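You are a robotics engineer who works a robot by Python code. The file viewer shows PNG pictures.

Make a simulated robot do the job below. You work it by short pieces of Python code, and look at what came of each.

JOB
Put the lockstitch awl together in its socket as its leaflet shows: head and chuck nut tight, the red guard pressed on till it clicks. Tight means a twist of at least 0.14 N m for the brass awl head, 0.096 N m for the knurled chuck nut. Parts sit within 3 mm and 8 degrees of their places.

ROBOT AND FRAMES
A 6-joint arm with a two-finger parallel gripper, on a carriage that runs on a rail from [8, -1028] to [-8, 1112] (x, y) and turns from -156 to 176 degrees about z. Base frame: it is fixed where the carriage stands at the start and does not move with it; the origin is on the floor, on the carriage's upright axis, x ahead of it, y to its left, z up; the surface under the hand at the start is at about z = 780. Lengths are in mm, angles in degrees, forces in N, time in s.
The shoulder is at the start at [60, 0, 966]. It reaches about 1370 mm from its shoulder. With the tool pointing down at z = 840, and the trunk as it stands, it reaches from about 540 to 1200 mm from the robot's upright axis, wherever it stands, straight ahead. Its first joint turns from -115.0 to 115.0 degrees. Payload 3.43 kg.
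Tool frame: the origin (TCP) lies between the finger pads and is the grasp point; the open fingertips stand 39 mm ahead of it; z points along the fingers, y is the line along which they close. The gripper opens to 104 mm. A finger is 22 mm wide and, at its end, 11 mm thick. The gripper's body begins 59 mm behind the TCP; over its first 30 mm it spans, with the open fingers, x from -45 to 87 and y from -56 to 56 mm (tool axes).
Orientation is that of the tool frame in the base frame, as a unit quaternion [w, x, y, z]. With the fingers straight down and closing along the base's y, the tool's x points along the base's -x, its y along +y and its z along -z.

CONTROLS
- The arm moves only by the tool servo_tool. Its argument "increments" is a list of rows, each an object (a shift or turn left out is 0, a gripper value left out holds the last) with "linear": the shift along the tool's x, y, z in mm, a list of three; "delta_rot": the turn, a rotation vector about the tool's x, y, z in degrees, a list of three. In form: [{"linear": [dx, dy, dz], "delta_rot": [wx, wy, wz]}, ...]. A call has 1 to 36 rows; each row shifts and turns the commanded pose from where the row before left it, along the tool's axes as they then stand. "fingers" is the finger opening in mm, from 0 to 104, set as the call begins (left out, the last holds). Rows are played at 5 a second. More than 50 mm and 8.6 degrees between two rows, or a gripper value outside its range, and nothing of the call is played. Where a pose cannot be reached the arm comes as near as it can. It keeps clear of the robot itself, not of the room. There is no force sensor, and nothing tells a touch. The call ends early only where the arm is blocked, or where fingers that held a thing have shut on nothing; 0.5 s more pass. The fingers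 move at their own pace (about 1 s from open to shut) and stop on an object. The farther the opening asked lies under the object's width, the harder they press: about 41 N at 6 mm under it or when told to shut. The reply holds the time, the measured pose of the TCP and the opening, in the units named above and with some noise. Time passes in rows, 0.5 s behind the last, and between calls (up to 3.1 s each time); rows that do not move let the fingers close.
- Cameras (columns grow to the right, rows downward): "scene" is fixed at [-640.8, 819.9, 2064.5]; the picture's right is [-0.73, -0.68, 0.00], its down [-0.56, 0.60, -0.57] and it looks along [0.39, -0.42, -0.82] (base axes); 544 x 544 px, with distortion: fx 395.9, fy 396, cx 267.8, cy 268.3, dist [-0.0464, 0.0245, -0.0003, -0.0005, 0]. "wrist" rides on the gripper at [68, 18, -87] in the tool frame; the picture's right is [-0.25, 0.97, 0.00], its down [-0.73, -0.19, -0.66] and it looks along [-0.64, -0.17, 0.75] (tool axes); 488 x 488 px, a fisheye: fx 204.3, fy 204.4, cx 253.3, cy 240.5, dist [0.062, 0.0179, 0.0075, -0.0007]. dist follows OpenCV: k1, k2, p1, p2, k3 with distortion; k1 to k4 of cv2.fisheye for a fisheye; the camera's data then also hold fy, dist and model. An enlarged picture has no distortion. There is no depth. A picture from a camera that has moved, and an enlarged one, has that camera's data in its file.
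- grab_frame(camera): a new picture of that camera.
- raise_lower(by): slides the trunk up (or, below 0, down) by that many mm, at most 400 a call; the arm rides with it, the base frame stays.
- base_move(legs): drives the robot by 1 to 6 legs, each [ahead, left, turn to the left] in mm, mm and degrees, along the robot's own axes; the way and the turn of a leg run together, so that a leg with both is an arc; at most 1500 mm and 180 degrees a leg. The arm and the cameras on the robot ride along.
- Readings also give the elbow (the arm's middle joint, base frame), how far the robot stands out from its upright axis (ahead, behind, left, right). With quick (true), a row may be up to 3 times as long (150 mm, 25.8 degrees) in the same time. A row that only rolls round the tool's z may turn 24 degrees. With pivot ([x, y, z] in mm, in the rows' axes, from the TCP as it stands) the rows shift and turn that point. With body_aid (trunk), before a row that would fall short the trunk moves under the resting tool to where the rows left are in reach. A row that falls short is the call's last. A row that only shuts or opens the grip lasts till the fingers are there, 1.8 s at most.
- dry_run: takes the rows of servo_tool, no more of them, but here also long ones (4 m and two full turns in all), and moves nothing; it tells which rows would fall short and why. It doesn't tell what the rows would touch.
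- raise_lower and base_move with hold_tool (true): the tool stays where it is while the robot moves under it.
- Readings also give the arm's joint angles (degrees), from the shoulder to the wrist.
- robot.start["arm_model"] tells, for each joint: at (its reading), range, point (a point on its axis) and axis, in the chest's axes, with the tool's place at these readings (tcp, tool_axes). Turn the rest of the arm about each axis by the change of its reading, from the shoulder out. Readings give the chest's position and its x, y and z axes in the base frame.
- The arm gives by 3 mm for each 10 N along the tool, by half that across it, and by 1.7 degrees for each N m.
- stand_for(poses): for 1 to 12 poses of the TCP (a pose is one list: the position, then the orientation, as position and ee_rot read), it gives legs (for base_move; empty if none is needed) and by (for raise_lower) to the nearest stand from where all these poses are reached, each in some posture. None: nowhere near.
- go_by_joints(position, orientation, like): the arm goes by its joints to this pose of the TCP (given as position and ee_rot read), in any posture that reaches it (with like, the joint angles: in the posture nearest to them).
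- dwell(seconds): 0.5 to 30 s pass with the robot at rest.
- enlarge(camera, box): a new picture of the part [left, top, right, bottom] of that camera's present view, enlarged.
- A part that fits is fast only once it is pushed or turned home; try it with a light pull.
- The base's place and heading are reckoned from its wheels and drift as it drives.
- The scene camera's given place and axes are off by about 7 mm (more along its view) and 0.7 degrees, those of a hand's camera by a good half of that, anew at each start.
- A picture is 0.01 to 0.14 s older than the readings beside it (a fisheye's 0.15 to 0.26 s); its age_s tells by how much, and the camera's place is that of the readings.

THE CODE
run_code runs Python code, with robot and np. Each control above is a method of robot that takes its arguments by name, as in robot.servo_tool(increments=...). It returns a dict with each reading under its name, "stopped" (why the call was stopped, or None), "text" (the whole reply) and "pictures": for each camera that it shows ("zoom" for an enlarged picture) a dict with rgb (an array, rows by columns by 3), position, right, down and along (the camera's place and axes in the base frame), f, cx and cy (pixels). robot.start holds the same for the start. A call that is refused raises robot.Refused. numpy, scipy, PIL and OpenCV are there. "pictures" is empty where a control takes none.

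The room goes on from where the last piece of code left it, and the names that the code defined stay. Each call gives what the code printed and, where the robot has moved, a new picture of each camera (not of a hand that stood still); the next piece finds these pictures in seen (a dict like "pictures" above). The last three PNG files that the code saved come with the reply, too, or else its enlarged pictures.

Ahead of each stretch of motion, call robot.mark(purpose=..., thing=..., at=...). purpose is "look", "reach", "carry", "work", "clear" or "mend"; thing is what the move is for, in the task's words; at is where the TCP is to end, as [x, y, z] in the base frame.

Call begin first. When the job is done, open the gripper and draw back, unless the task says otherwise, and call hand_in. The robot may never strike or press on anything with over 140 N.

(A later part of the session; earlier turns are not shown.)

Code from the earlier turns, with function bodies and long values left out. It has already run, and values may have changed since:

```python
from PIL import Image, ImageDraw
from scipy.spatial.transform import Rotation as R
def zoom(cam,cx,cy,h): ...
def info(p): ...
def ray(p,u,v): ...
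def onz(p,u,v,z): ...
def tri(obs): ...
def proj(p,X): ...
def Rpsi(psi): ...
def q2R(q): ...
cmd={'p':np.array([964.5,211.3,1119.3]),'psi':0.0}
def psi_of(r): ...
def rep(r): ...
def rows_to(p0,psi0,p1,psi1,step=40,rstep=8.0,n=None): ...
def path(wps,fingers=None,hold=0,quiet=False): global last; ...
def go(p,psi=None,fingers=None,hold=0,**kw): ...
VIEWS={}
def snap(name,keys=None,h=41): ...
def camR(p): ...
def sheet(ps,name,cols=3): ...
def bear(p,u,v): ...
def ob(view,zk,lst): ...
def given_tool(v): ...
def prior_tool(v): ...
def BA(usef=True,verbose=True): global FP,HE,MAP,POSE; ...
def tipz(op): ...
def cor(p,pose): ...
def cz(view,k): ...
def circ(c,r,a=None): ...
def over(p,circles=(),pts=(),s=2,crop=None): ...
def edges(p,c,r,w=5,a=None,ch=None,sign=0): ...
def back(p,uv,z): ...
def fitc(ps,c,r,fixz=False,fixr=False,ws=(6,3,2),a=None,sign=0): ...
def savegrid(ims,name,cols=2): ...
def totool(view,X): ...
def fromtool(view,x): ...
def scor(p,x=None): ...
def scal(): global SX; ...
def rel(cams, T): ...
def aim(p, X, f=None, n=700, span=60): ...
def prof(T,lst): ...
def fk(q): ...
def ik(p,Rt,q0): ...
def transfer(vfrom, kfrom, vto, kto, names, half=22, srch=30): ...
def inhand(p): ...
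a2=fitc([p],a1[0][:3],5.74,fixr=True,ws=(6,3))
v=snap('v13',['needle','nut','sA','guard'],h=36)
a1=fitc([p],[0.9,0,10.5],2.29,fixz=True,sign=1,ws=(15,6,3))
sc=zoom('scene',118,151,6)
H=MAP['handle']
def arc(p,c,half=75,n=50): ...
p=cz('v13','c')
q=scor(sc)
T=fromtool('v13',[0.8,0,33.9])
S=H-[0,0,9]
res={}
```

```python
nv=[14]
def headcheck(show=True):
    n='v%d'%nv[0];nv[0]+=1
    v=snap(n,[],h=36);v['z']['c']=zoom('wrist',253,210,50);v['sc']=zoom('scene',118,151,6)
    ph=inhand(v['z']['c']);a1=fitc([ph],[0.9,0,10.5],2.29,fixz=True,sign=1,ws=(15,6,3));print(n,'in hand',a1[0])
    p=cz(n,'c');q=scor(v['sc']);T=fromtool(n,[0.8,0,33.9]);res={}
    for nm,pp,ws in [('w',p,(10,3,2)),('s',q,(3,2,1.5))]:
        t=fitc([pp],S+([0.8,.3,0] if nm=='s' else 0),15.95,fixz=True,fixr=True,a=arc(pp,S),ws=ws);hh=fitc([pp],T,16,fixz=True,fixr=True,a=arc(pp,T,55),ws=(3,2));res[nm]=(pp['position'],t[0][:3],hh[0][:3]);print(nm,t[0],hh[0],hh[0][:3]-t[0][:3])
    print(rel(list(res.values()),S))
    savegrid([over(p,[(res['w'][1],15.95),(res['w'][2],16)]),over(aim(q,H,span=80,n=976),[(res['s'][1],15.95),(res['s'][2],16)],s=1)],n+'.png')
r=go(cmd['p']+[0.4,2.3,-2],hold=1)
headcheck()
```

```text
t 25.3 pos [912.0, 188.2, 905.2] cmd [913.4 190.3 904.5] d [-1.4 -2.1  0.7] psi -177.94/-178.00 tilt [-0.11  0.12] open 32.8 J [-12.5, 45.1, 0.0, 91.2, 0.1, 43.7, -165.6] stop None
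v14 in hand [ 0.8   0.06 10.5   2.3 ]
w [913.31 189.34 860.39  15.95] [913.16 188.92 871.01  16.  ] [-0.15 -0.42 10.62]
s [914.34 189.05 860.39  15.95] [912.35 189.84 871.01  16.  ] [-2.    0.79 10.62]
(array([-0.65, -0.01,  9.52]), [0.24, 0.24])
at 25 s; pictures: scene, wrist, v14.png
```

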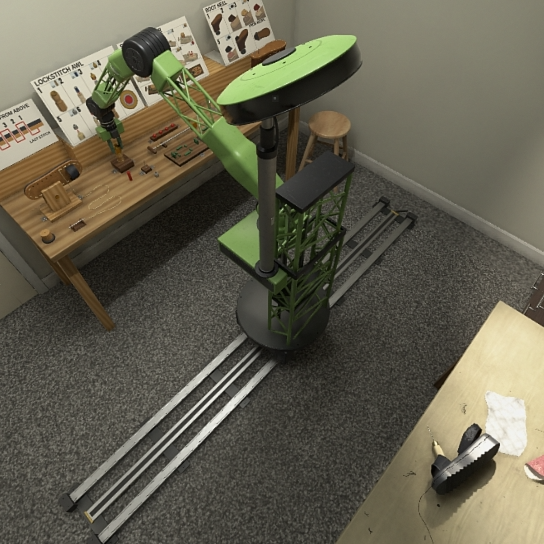

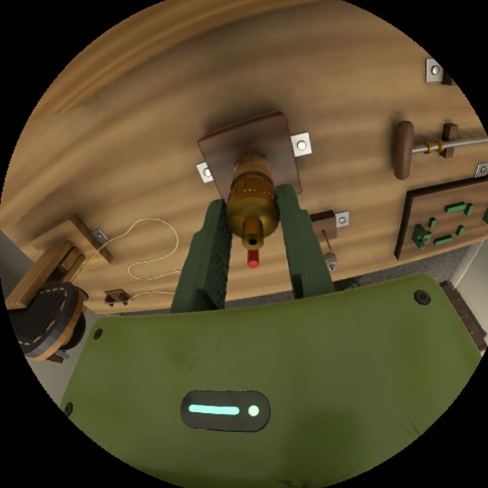

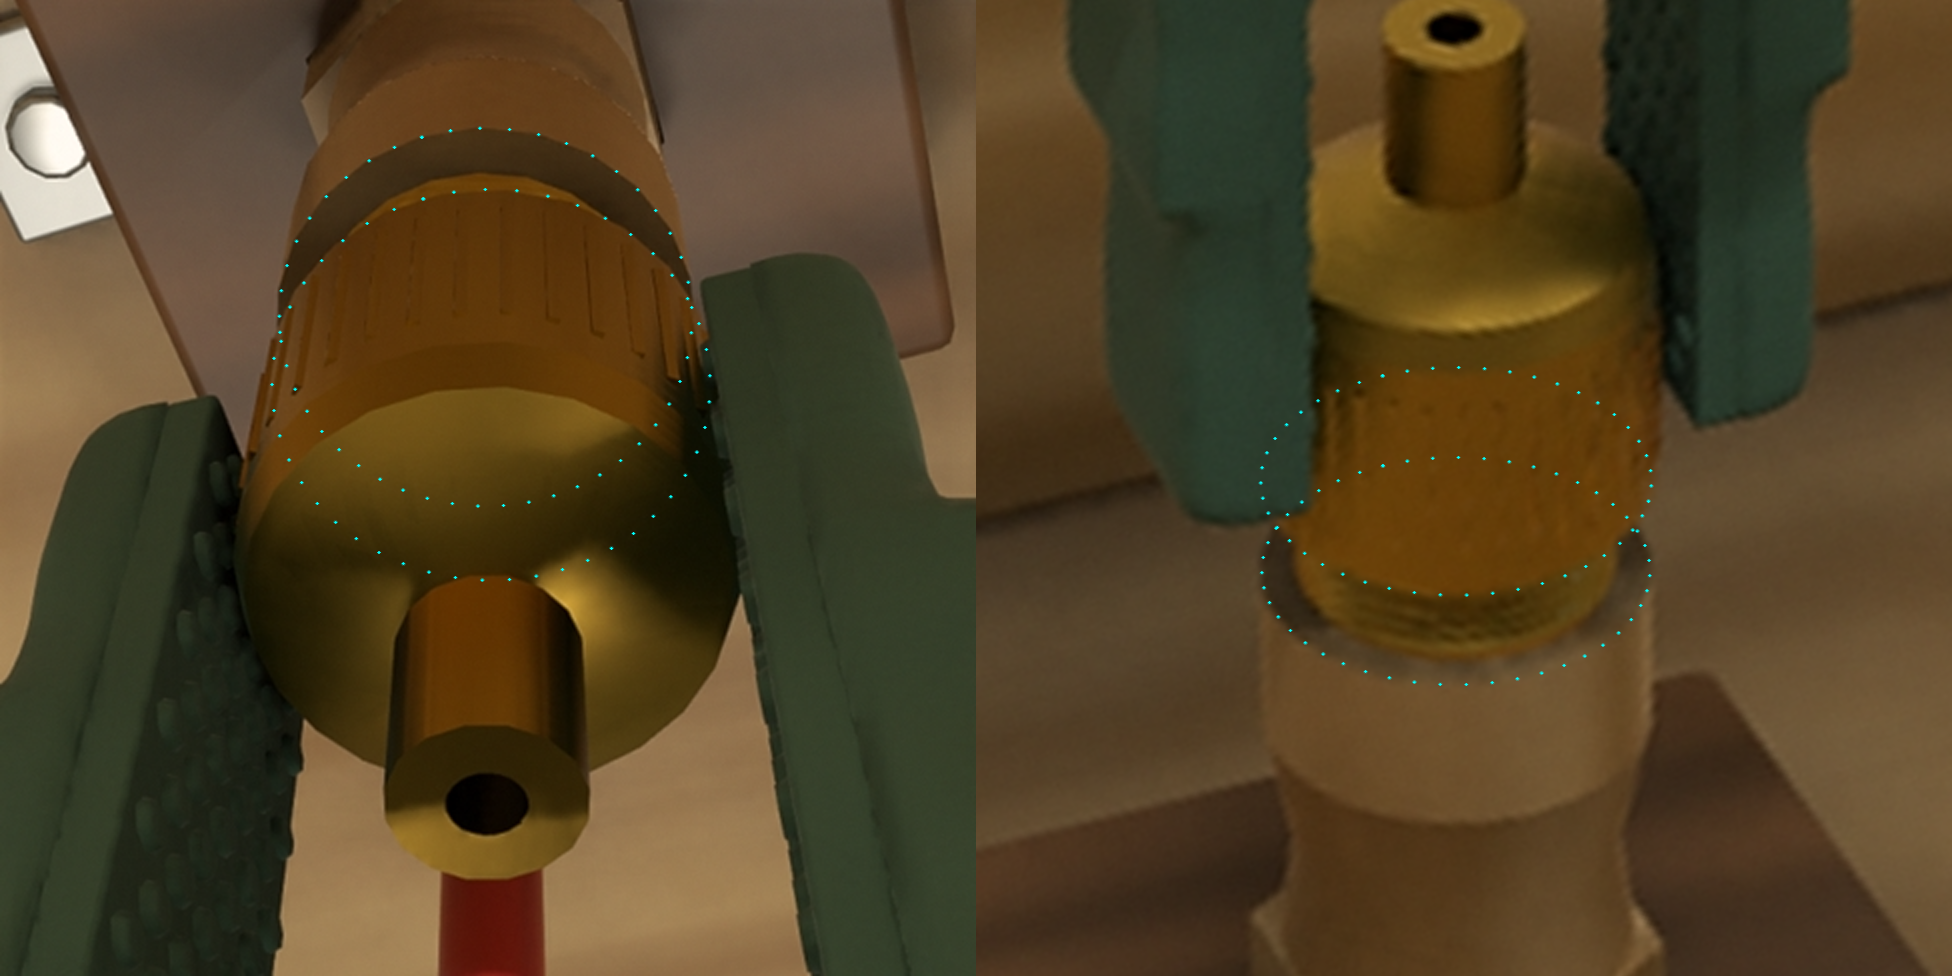

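```python
r=go(cmd['p']+[0.3,0.2,-6],step=2,hold=1)
headcheck()
```

```text
t 26.4 pos [912.8, 189.3, 902.3] cmd [913.7 190.5 898.5] d [-0.9 -1.2  3.8] psi -177.94/-178.00 tilt [-0.   -0.11] open 32.8 J [-12.6, 45.4, 0.0, 91.0, -0.2, 43.6, -165.2] stop None
v15 in hand [ 0.8   0.05 10.5   2.3 ]
w [912.68 188.2  860.39  15.95] [913.49 189.41 868.48  16.  ] [0.81 1.2  8.08]
s [914.12 189.01 860.39  15.95] [913.97 190.85 868.48  16.  ] [-0.14  1.84  8.08]
(array([0.56, 1.41, 7.51]), [0.13, 0.13])
at 26 s; pictures: scene, wrist, v15.png
```

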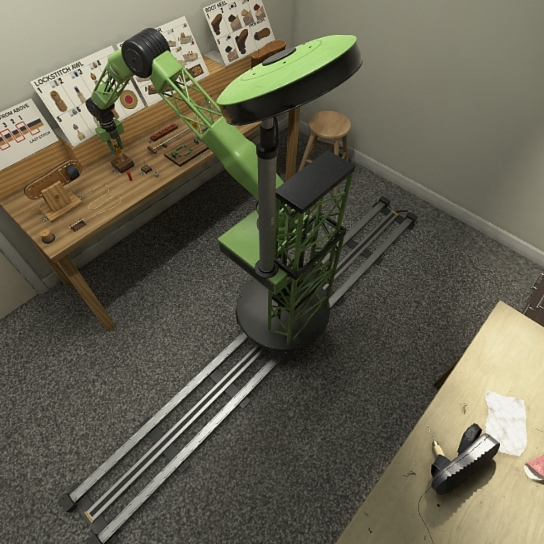

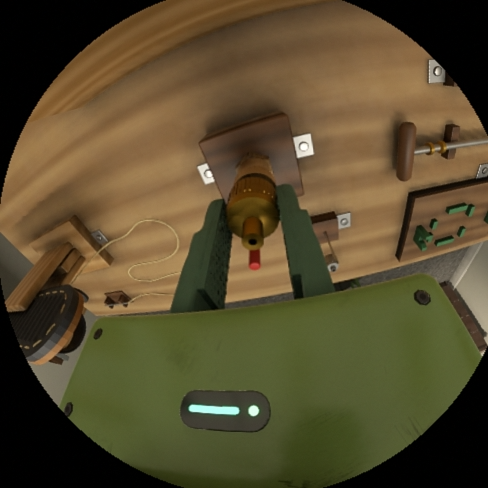

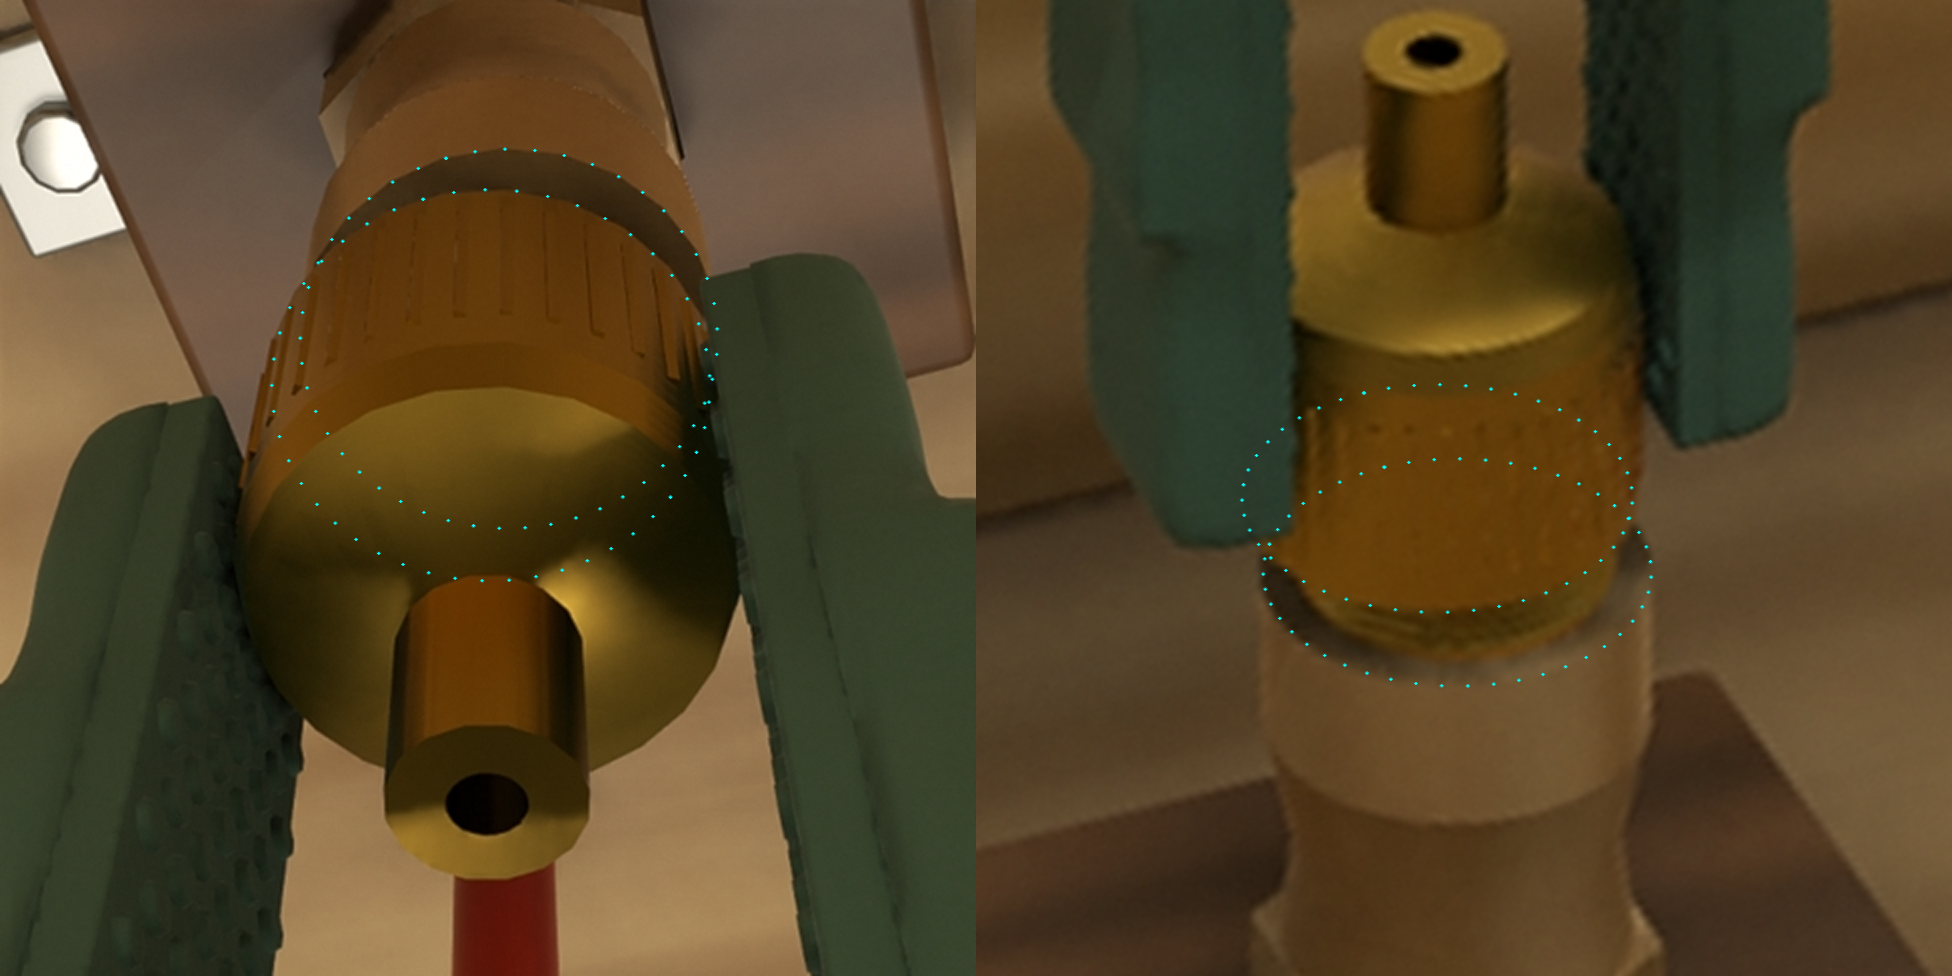

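```python
r=path([(cmd['p']+[-0.2,-0.5,1.5],None),(cmd['p']+[-0.6,-1.6,1.5],None,{'n':2})],hold=1)
headcheck()
```

```text
t 27.3 pos [913.0, 189.6, 903.2] cmd [913.1 188.9 900. ] d [-0.1  0.7  3.2] psi -178.05/-178.00 tilt [ 0.11 -0.  ] open 32.8 J [-12.5, 45.3, 0.0, 91.2, 0.0, 43.5, -165.4] stop None
v16 in hand [ 0.8   0.06 10.5   2.3 ]
w [913.03 188.27 860.39  15.95] [913.88 189.39 868.6   16.  ] [0.85 1.13 8.21]
s [914.16 188.39 860.39  15.95] [913.28 190.16 868.6   16.  ] [-0.88  1.77  8.21]
(array([0.34, 1.27, 7.26]), [0.0, 0.0])
at 27 s; pictures: scene, wrist, v16.png
```

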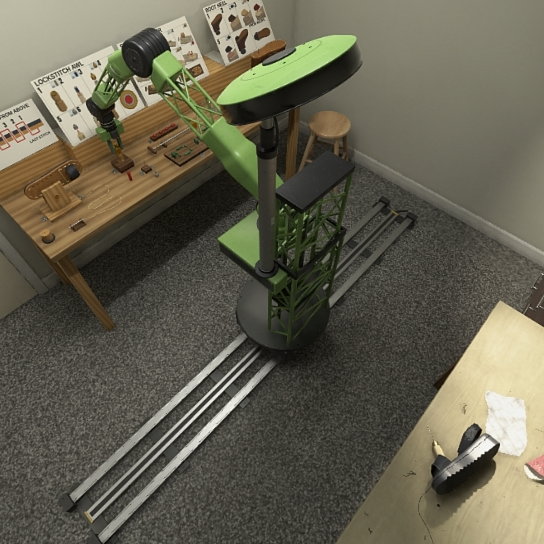

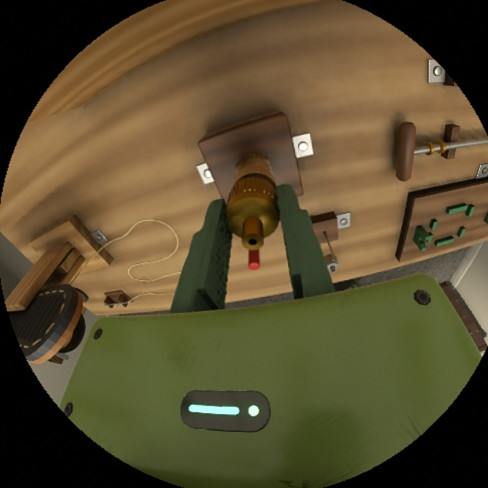

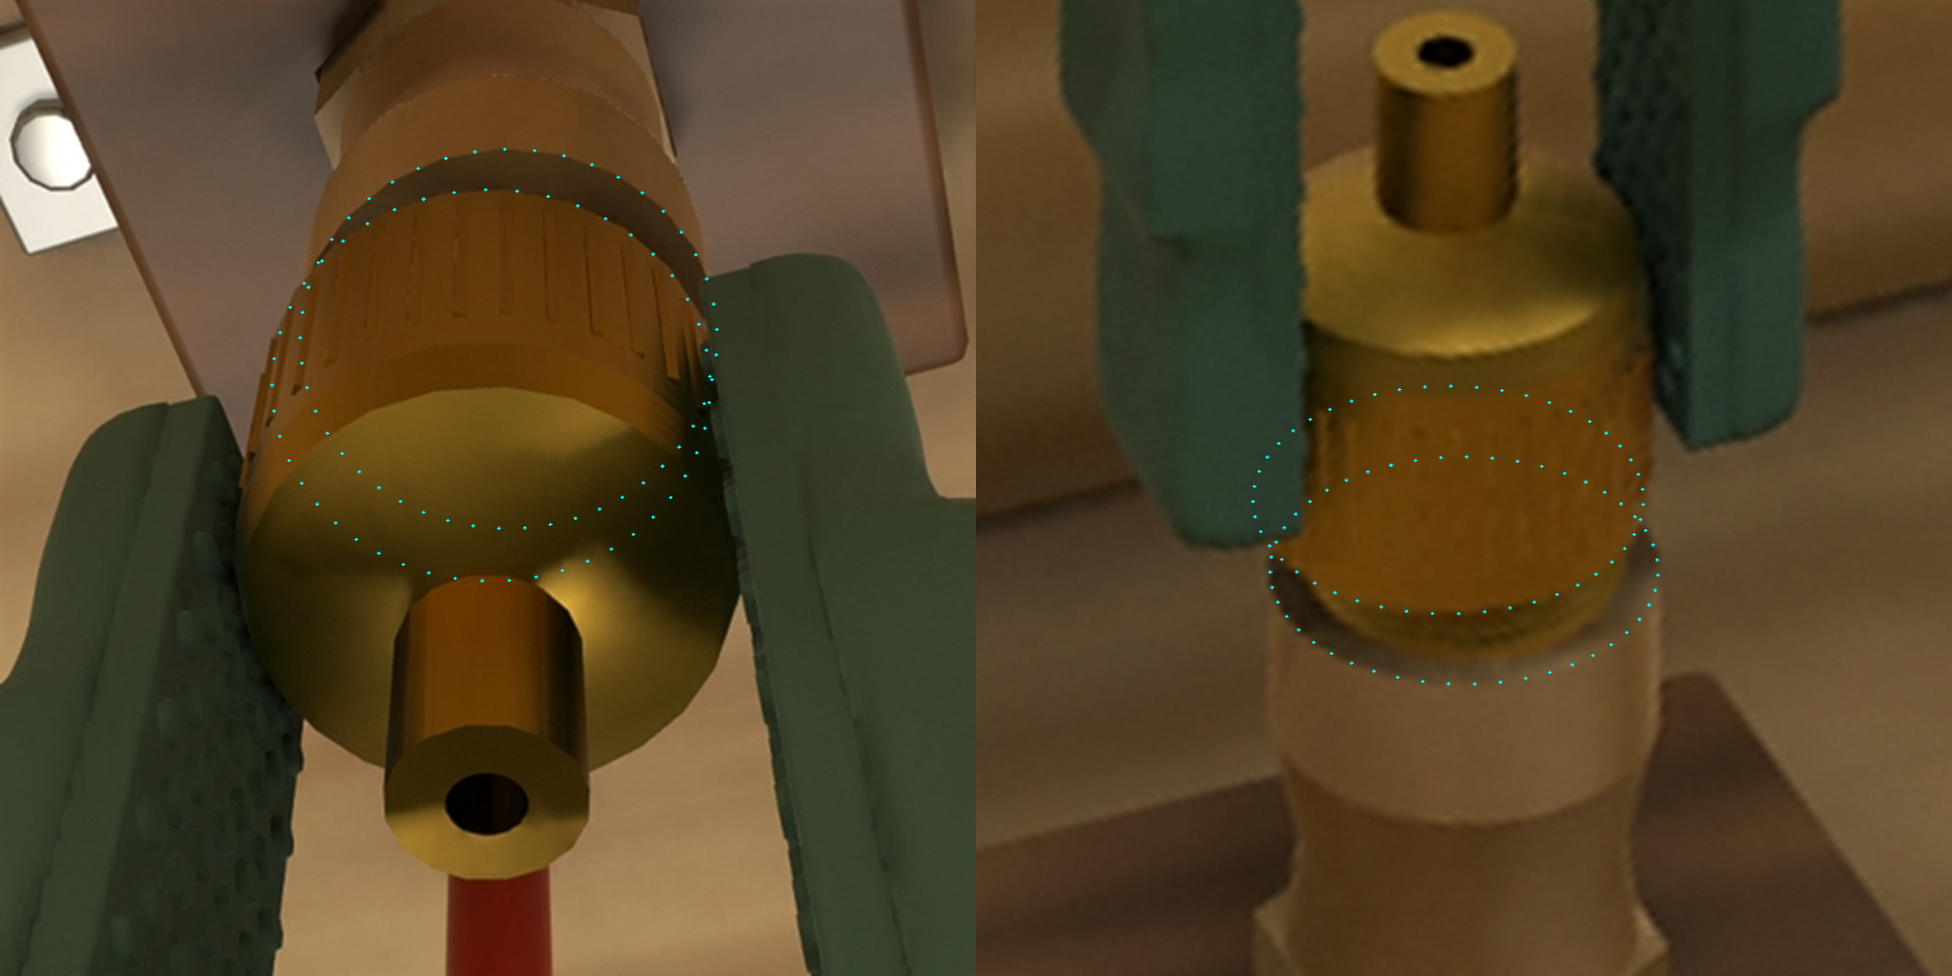

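```python
def turn(center,psi1,off,rstep=8,hold=1,fingers=None):
    # turn about the held part's axis (off: its place in the tool's x, y); center: where that axis is to end, with the TCP's height
    o=np.array([off[0],off[1],0.]);c0=cmd['p']+Rpsi(cmd['psi']).apply(o);c1=np.array(center,float);p0=cmd['psi']
    n=max(1,int(np.ceil(abs(psi1-p0)/rstep-1e-9)));w=[]
    for i in range(1,n+1):
        ps=p0+(psi1-p0)*i/n;w.append((c0+(c1-c0)*i/n-Rpsi(ps).apply(o),ps,{'n':1}))
    return path(w,hold=hold,fingers=fingers)
robot.mark(purpose='work',thing='brass awl head',at=[913,188,896])
r=turn([913.5,188.2,900],-150,[0.8,0],rstep=7)
headcheck()
```

```text
t 28.5 pos [913.3, 187.9, 901.8] cmd [912.81 188.6  900.  ] d [ 0.49 -0.7   1.8 ] psi -149.73/-150.00 tilt [-0.03 -0.11] open 32.8 J [-12.5, 45.3, 0.0, 91.2, 0.0, 43.4, -137.4] stop None
v17 in hand [ 0.79  0.06 10.5   2.3 ]
w [913.25 189.17 860.39  15.95] [913.97 188.21 867.86  16.  ] [ 0.71 -0.96  7.46]
s [914.34 188.88 860.39  15.95] [913.73 188.62 867.86  16.  ] [-0.6  -0.25  7.46]
(array([ 0.4 , -0.66,  6.68]), [0.0, 0.0])
at 28 s; pictures: scene, wrist, v17.png
```

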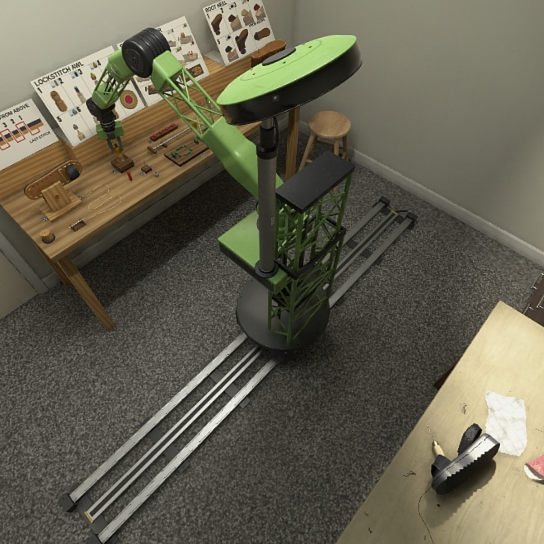

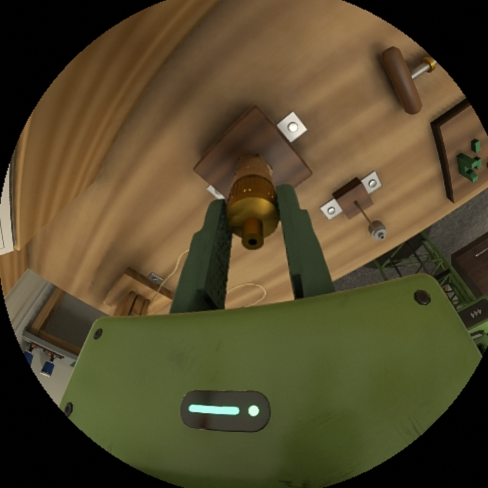

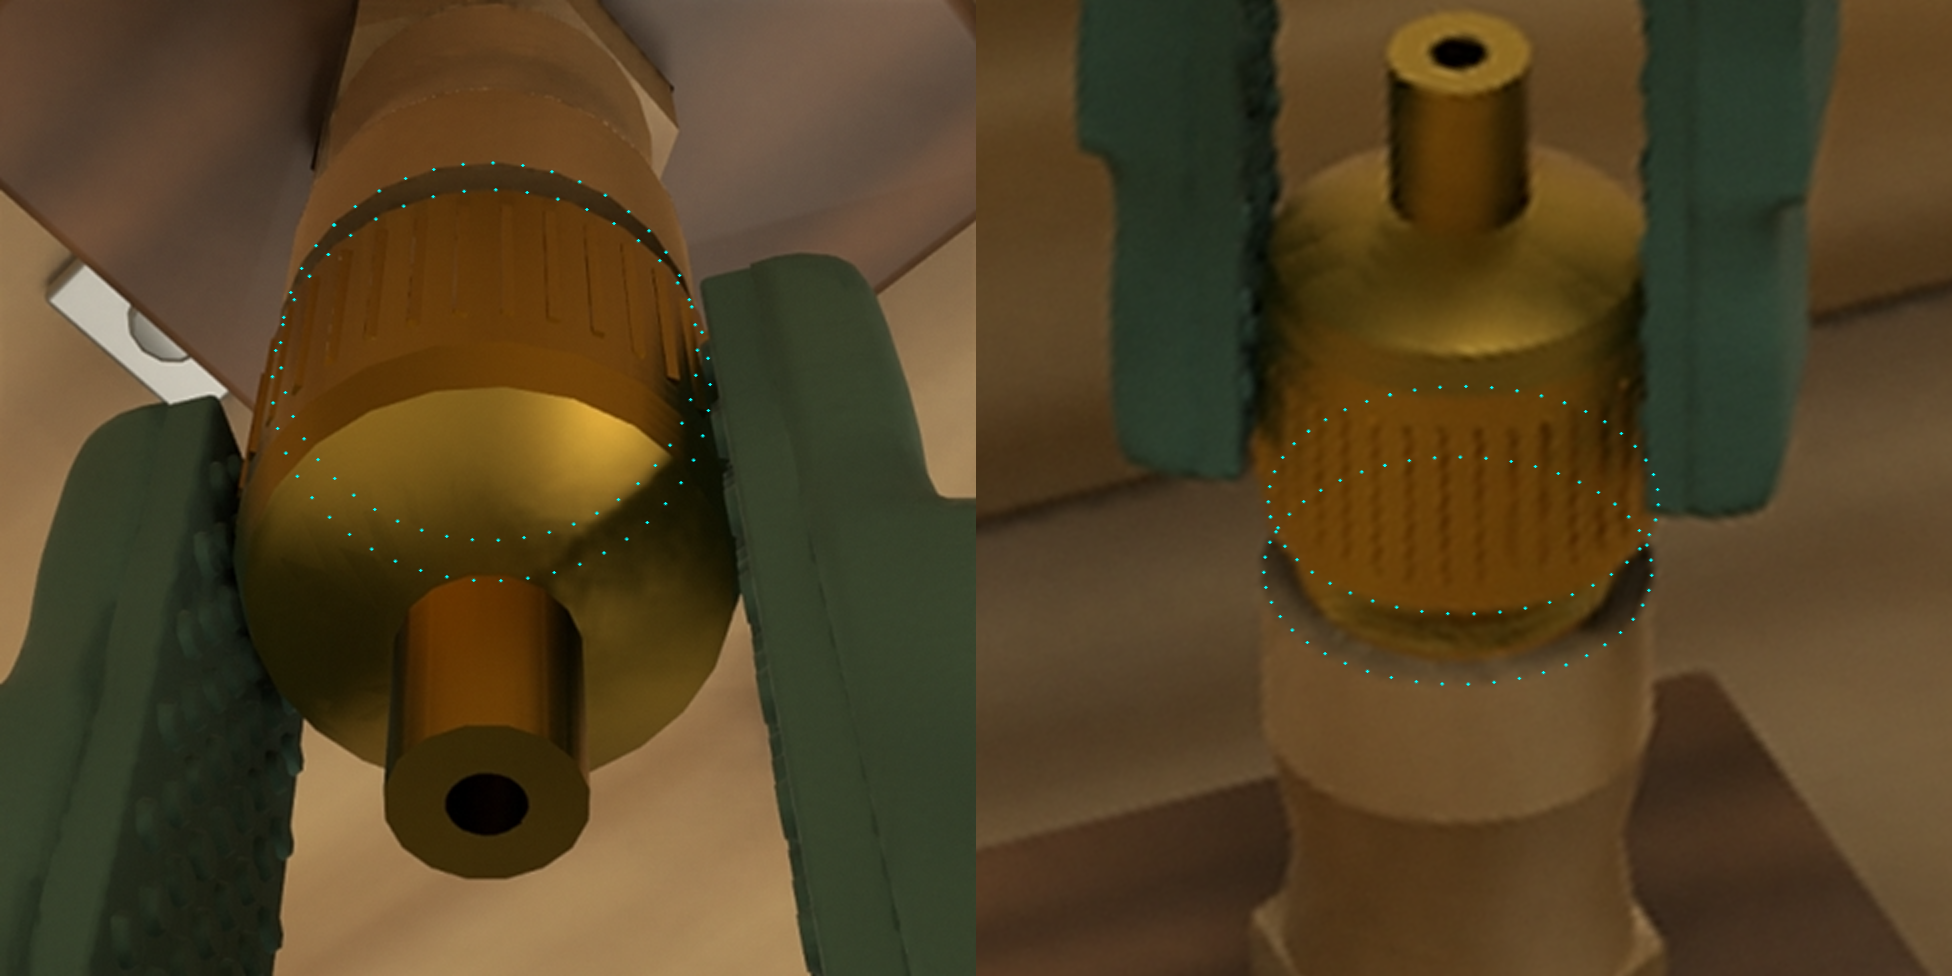

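```python
def studtrack(n):
    q=scor(VIEWS[n]['sc']);T=fromtool(n,[0.8,0,-10.5])
    a=fitc([q],T,2.3,fixz=True,fixr=True,sign=1,ws=(5,3,2))[0][:3]
    o=q['position'];d=a-o;k=np.linalg.norm((H-o)[:2])/np.linalg.norm(d[:2]);X=o+k*d
    print(n,'stud top by scene: z %.2f side %.2f'%(X[2],np.cross(np.r_[d[:2]/np.linalg.norm(d[:2]),0],X-H)[2]))
r=turn([913.2,188.7,899.3],-30,[0.8,0],rstep=8)
headcheck()
for i in range(13,nv[0]):
    if 'sc' in VIEWS['v%d'%i]: studtrack('v%d'%i)
```

```text
t 31.8 pos [914.5, 189.0, 899.8] cmd [913.89 189.1  899.3 ] d [ 0.61 -0.1   0.5 ] psi -30.13/-30.00 tilt [ 0.17 -0.19] open 32.8 J [-12.5, 45.5, 0.0, 91.0, -0.4, 43.4, -17.3] stop None
v18 in hand [ 0.81  0.06 10.5   2.3 ]
w [914.24 188.46 860.39  15.95] [913.77 188.78 866.95  16.  ] [-0.47  0.32  6.56]
s [915.28 188.68 860.39  15.95] [914.16 189.59 866.95  16.  ] [-1.12  0.92  6.56]
(array([0.01, 0.45, 5.67]), [0.0, 0.0])
v14 stud top by scene: z 915.02 side 0.70
v15 stud top by scene: z 912.79 side 2.34
v16 stud top by scene: z 912.70 side 1.39
v17 stud top by scene: z 912.63 side 0.35
v18 stud top by scene: z 910.19 side 0.67
at 32 s; pictures: scene, wrist, v18.png
```

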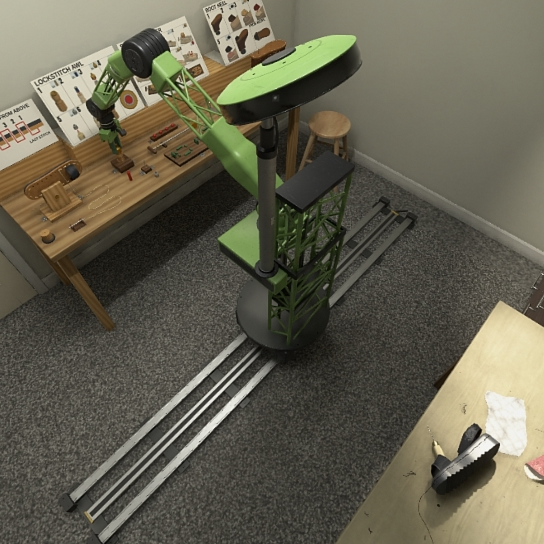

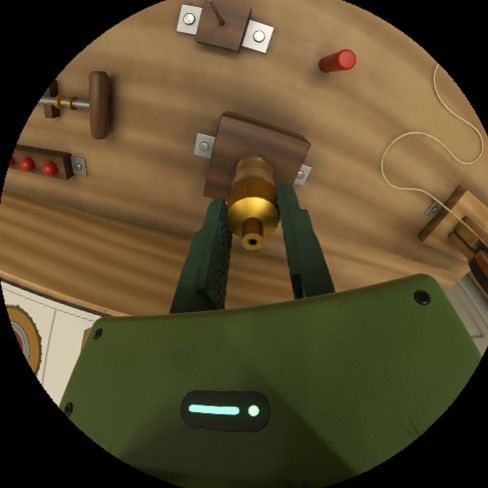

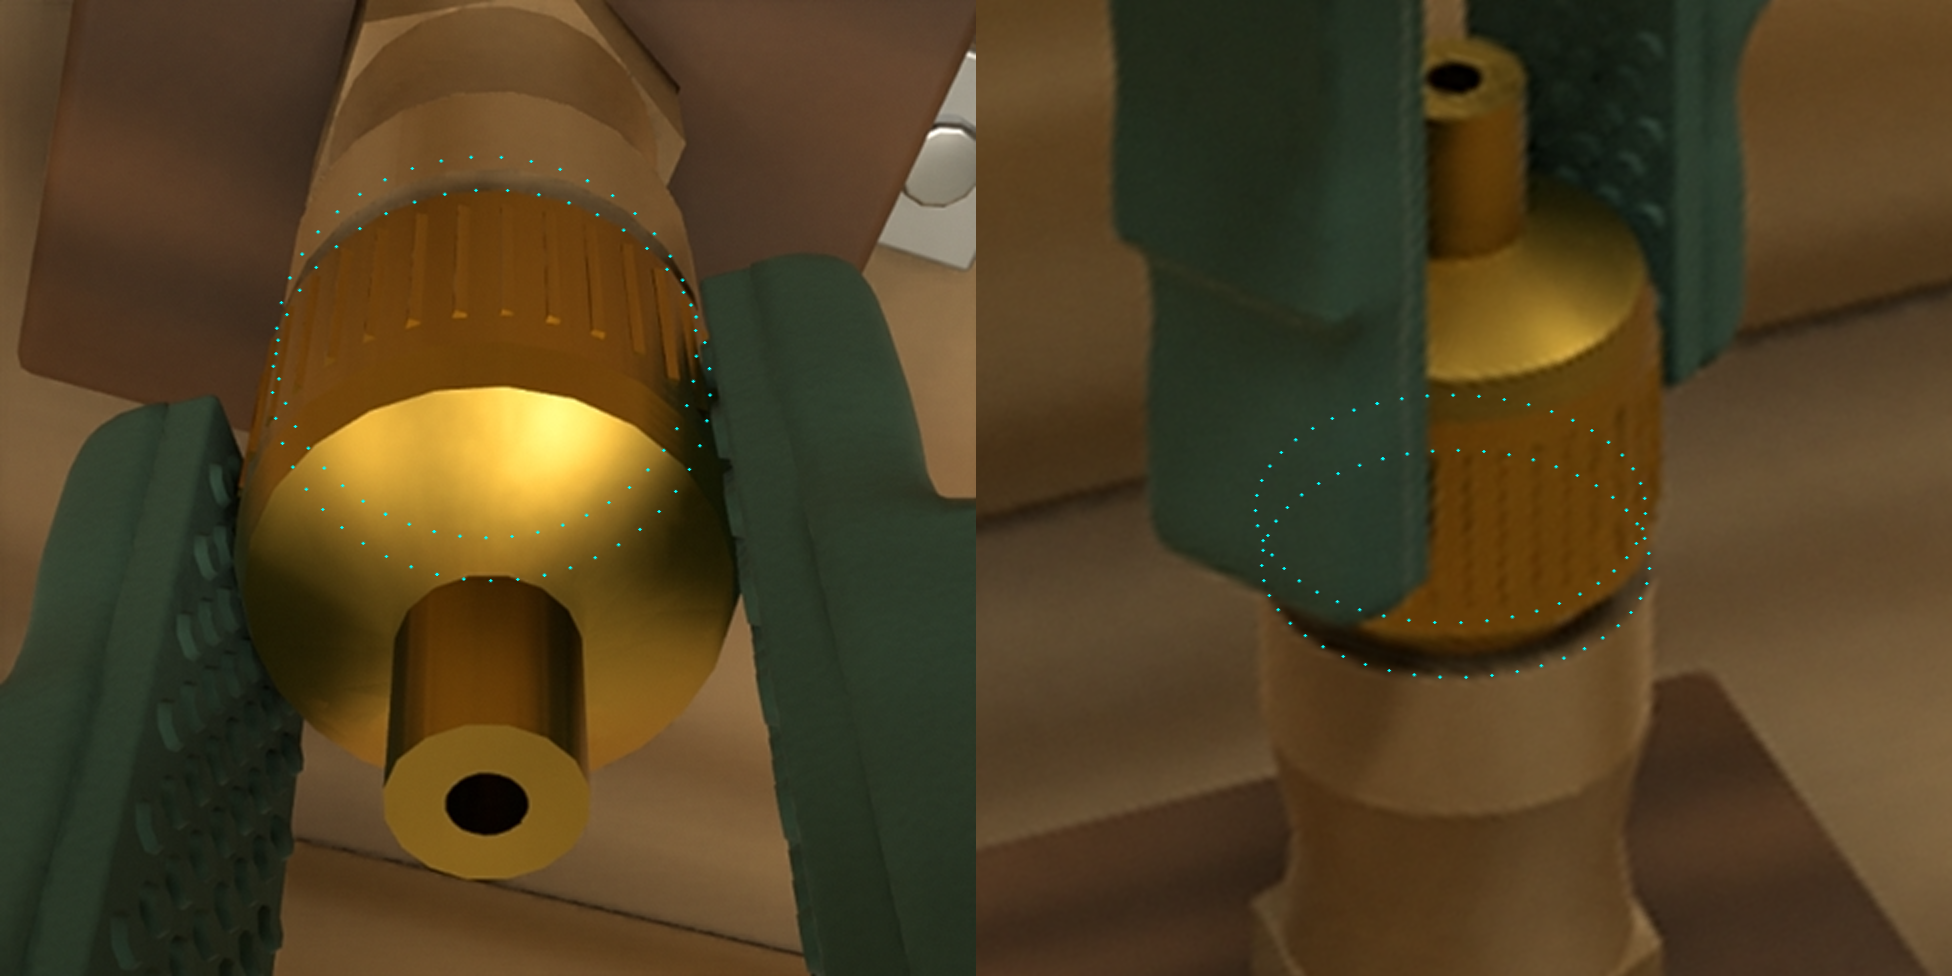

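```python
r=turn([913.2,188.7,896.8],60,[0.8,0],rstep=8.2)
def look2():
    n='v%d'%nv[0];nv[0]+=1
    v=snap(n,[],h=36);v['z']['c']=zoom('wrist',253,210,50);v['sc']=zoom('scene',118,151,6)
    savegrid([over(v['z']['c']),aim(scor(v['sc']),H,span=80,n=976)['rgb']],n+'.png');return n
n=look2()
if abs(psi_of(r)-cmd['psi'])<0.6:
    r=turn([913.2,188.7,896.0],155,[0.8,0],rstep=8.2)
    n=look2();studtrack(n)
```

```text
t 34.3 pos [914.1, 187.9, 898.6] cmd [913.6  188.01 896.8 ] d [ 0.5  -0.11  1.8 ] psi 59.84/60.00 tilt [-0.06 -0.1 ] open 32.8 J [-12.4, 45.6, 0.0, 91.0, -0.1, 43.5, 72.4] stop None
t 37.1 pos [913.0, 188.3, 898.3] cmd [912.47 188.36 896.  ] d [ 0.53 -0.06  2.3 ] psi 154.93/155.00 tilt [-0.3   0.29] open 32.8 J [-12.4, 45.5, 0.0, 91.2, 0.3, 43.3, 167.1] stop None
v20 stud top by scene: z 908.63 side 0.13
at 37 s; pictures: scene, wrist, v19.png, v20.png
```

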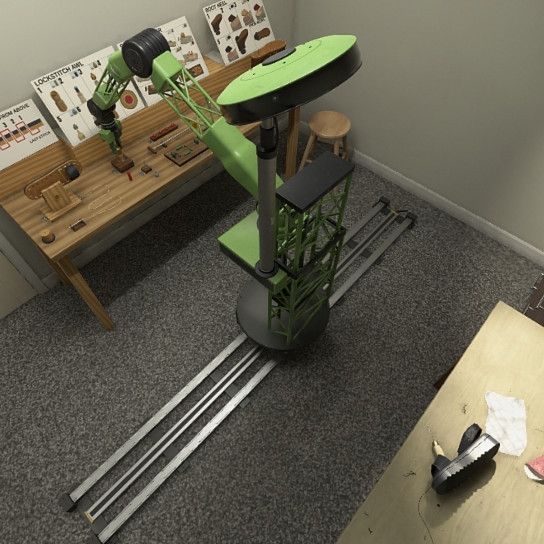

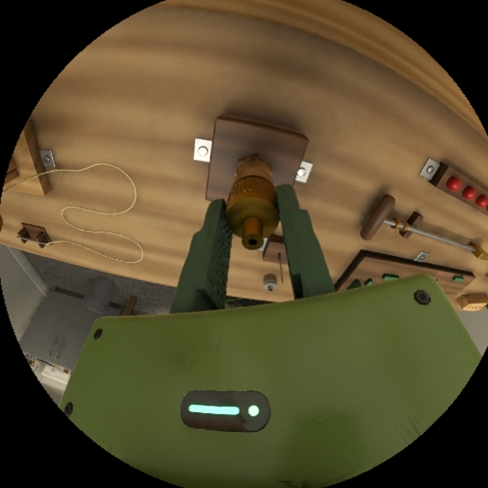

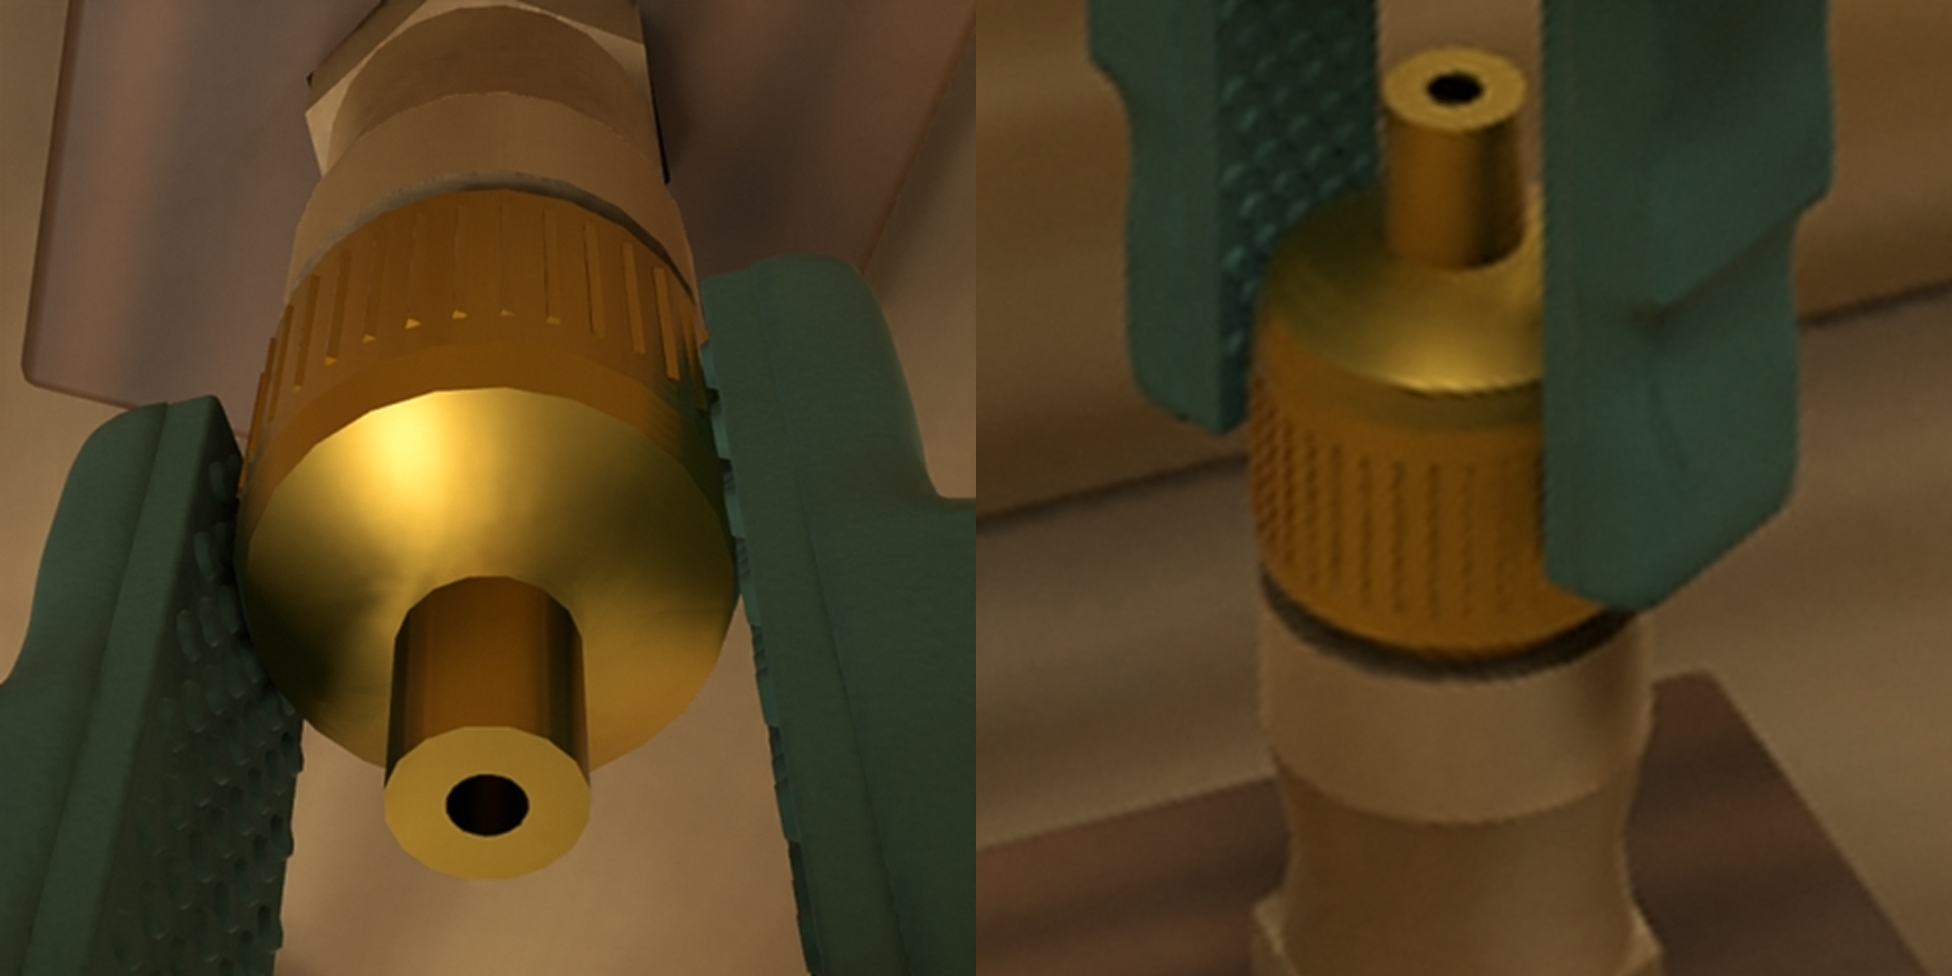

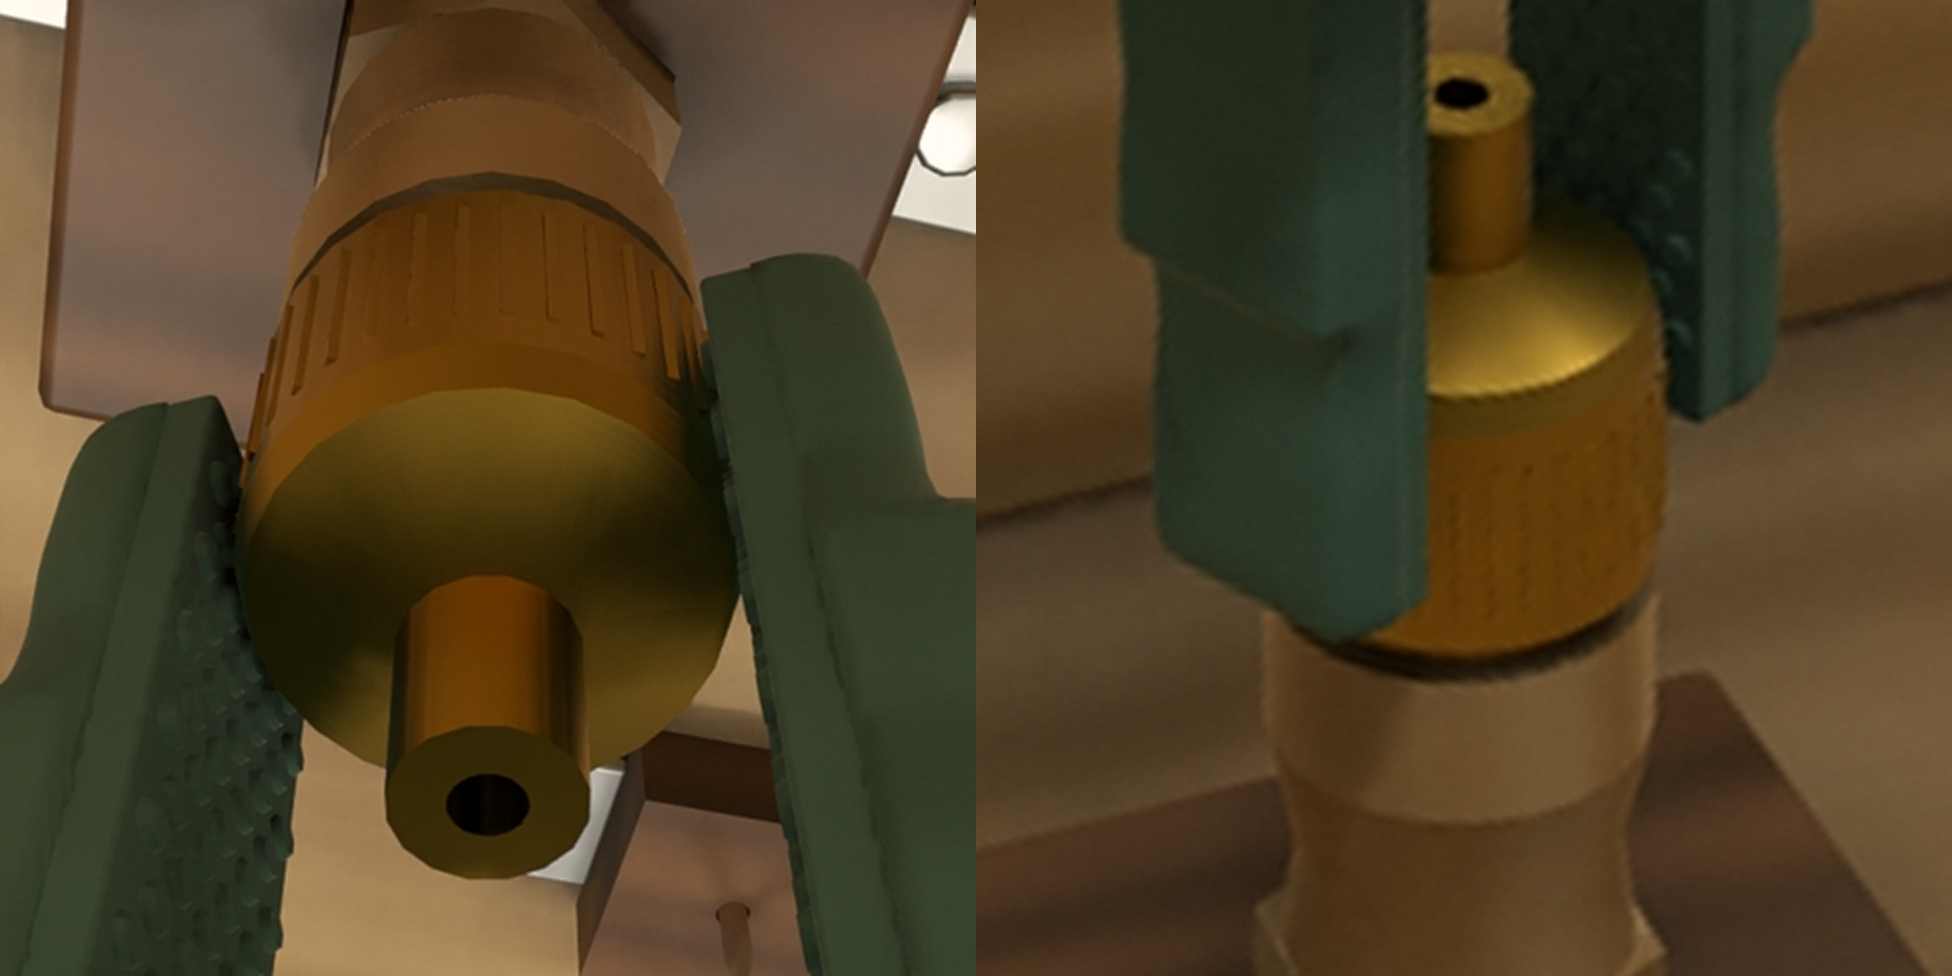

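```python
robot.mark(purpose='work',thing='brass awl head',at=[913,189,897])
r=path([([913.2,188.7,897.3],155,{'n':2}),([913.2,188.7,897.3],-178,{'rstep':23.9})],fingers=42,hold=2)
n=look2();studtrack(n)
ph=inhand(VIEWS[n]['z']['c']);a1=fitc([ph],[0,0,11],2.29,fixz=True,sign=1,ws=(15,6,3));print(a1)
a2=fitc([ph],a1[0][:3],5.74,fixr=True,ws=(6,3));print(a2)
```

```text
t 42.1 pos [914.0, 187.5, 898.4] cmd [913.2 188.7 897.3] d [ 0.8 -1.2  1.1] psi -178.17/-178.00 tilt [ 0. -0.] open 41.8 J [-12.4, 45.6, 0.0, 91.0, 0.1, 43.3, -165.8] stop None
v21 stud top by scene: z 908.66 side 0.68
(array([-0.06, -0.03, 11.  ,  2.27]), 0.0006501984882352208)
(array([-0.94,  0.19, 10.01,  5.74]), 0.03618095411195732)
at 42 s; pictures: scene, wrist, v21.png
```

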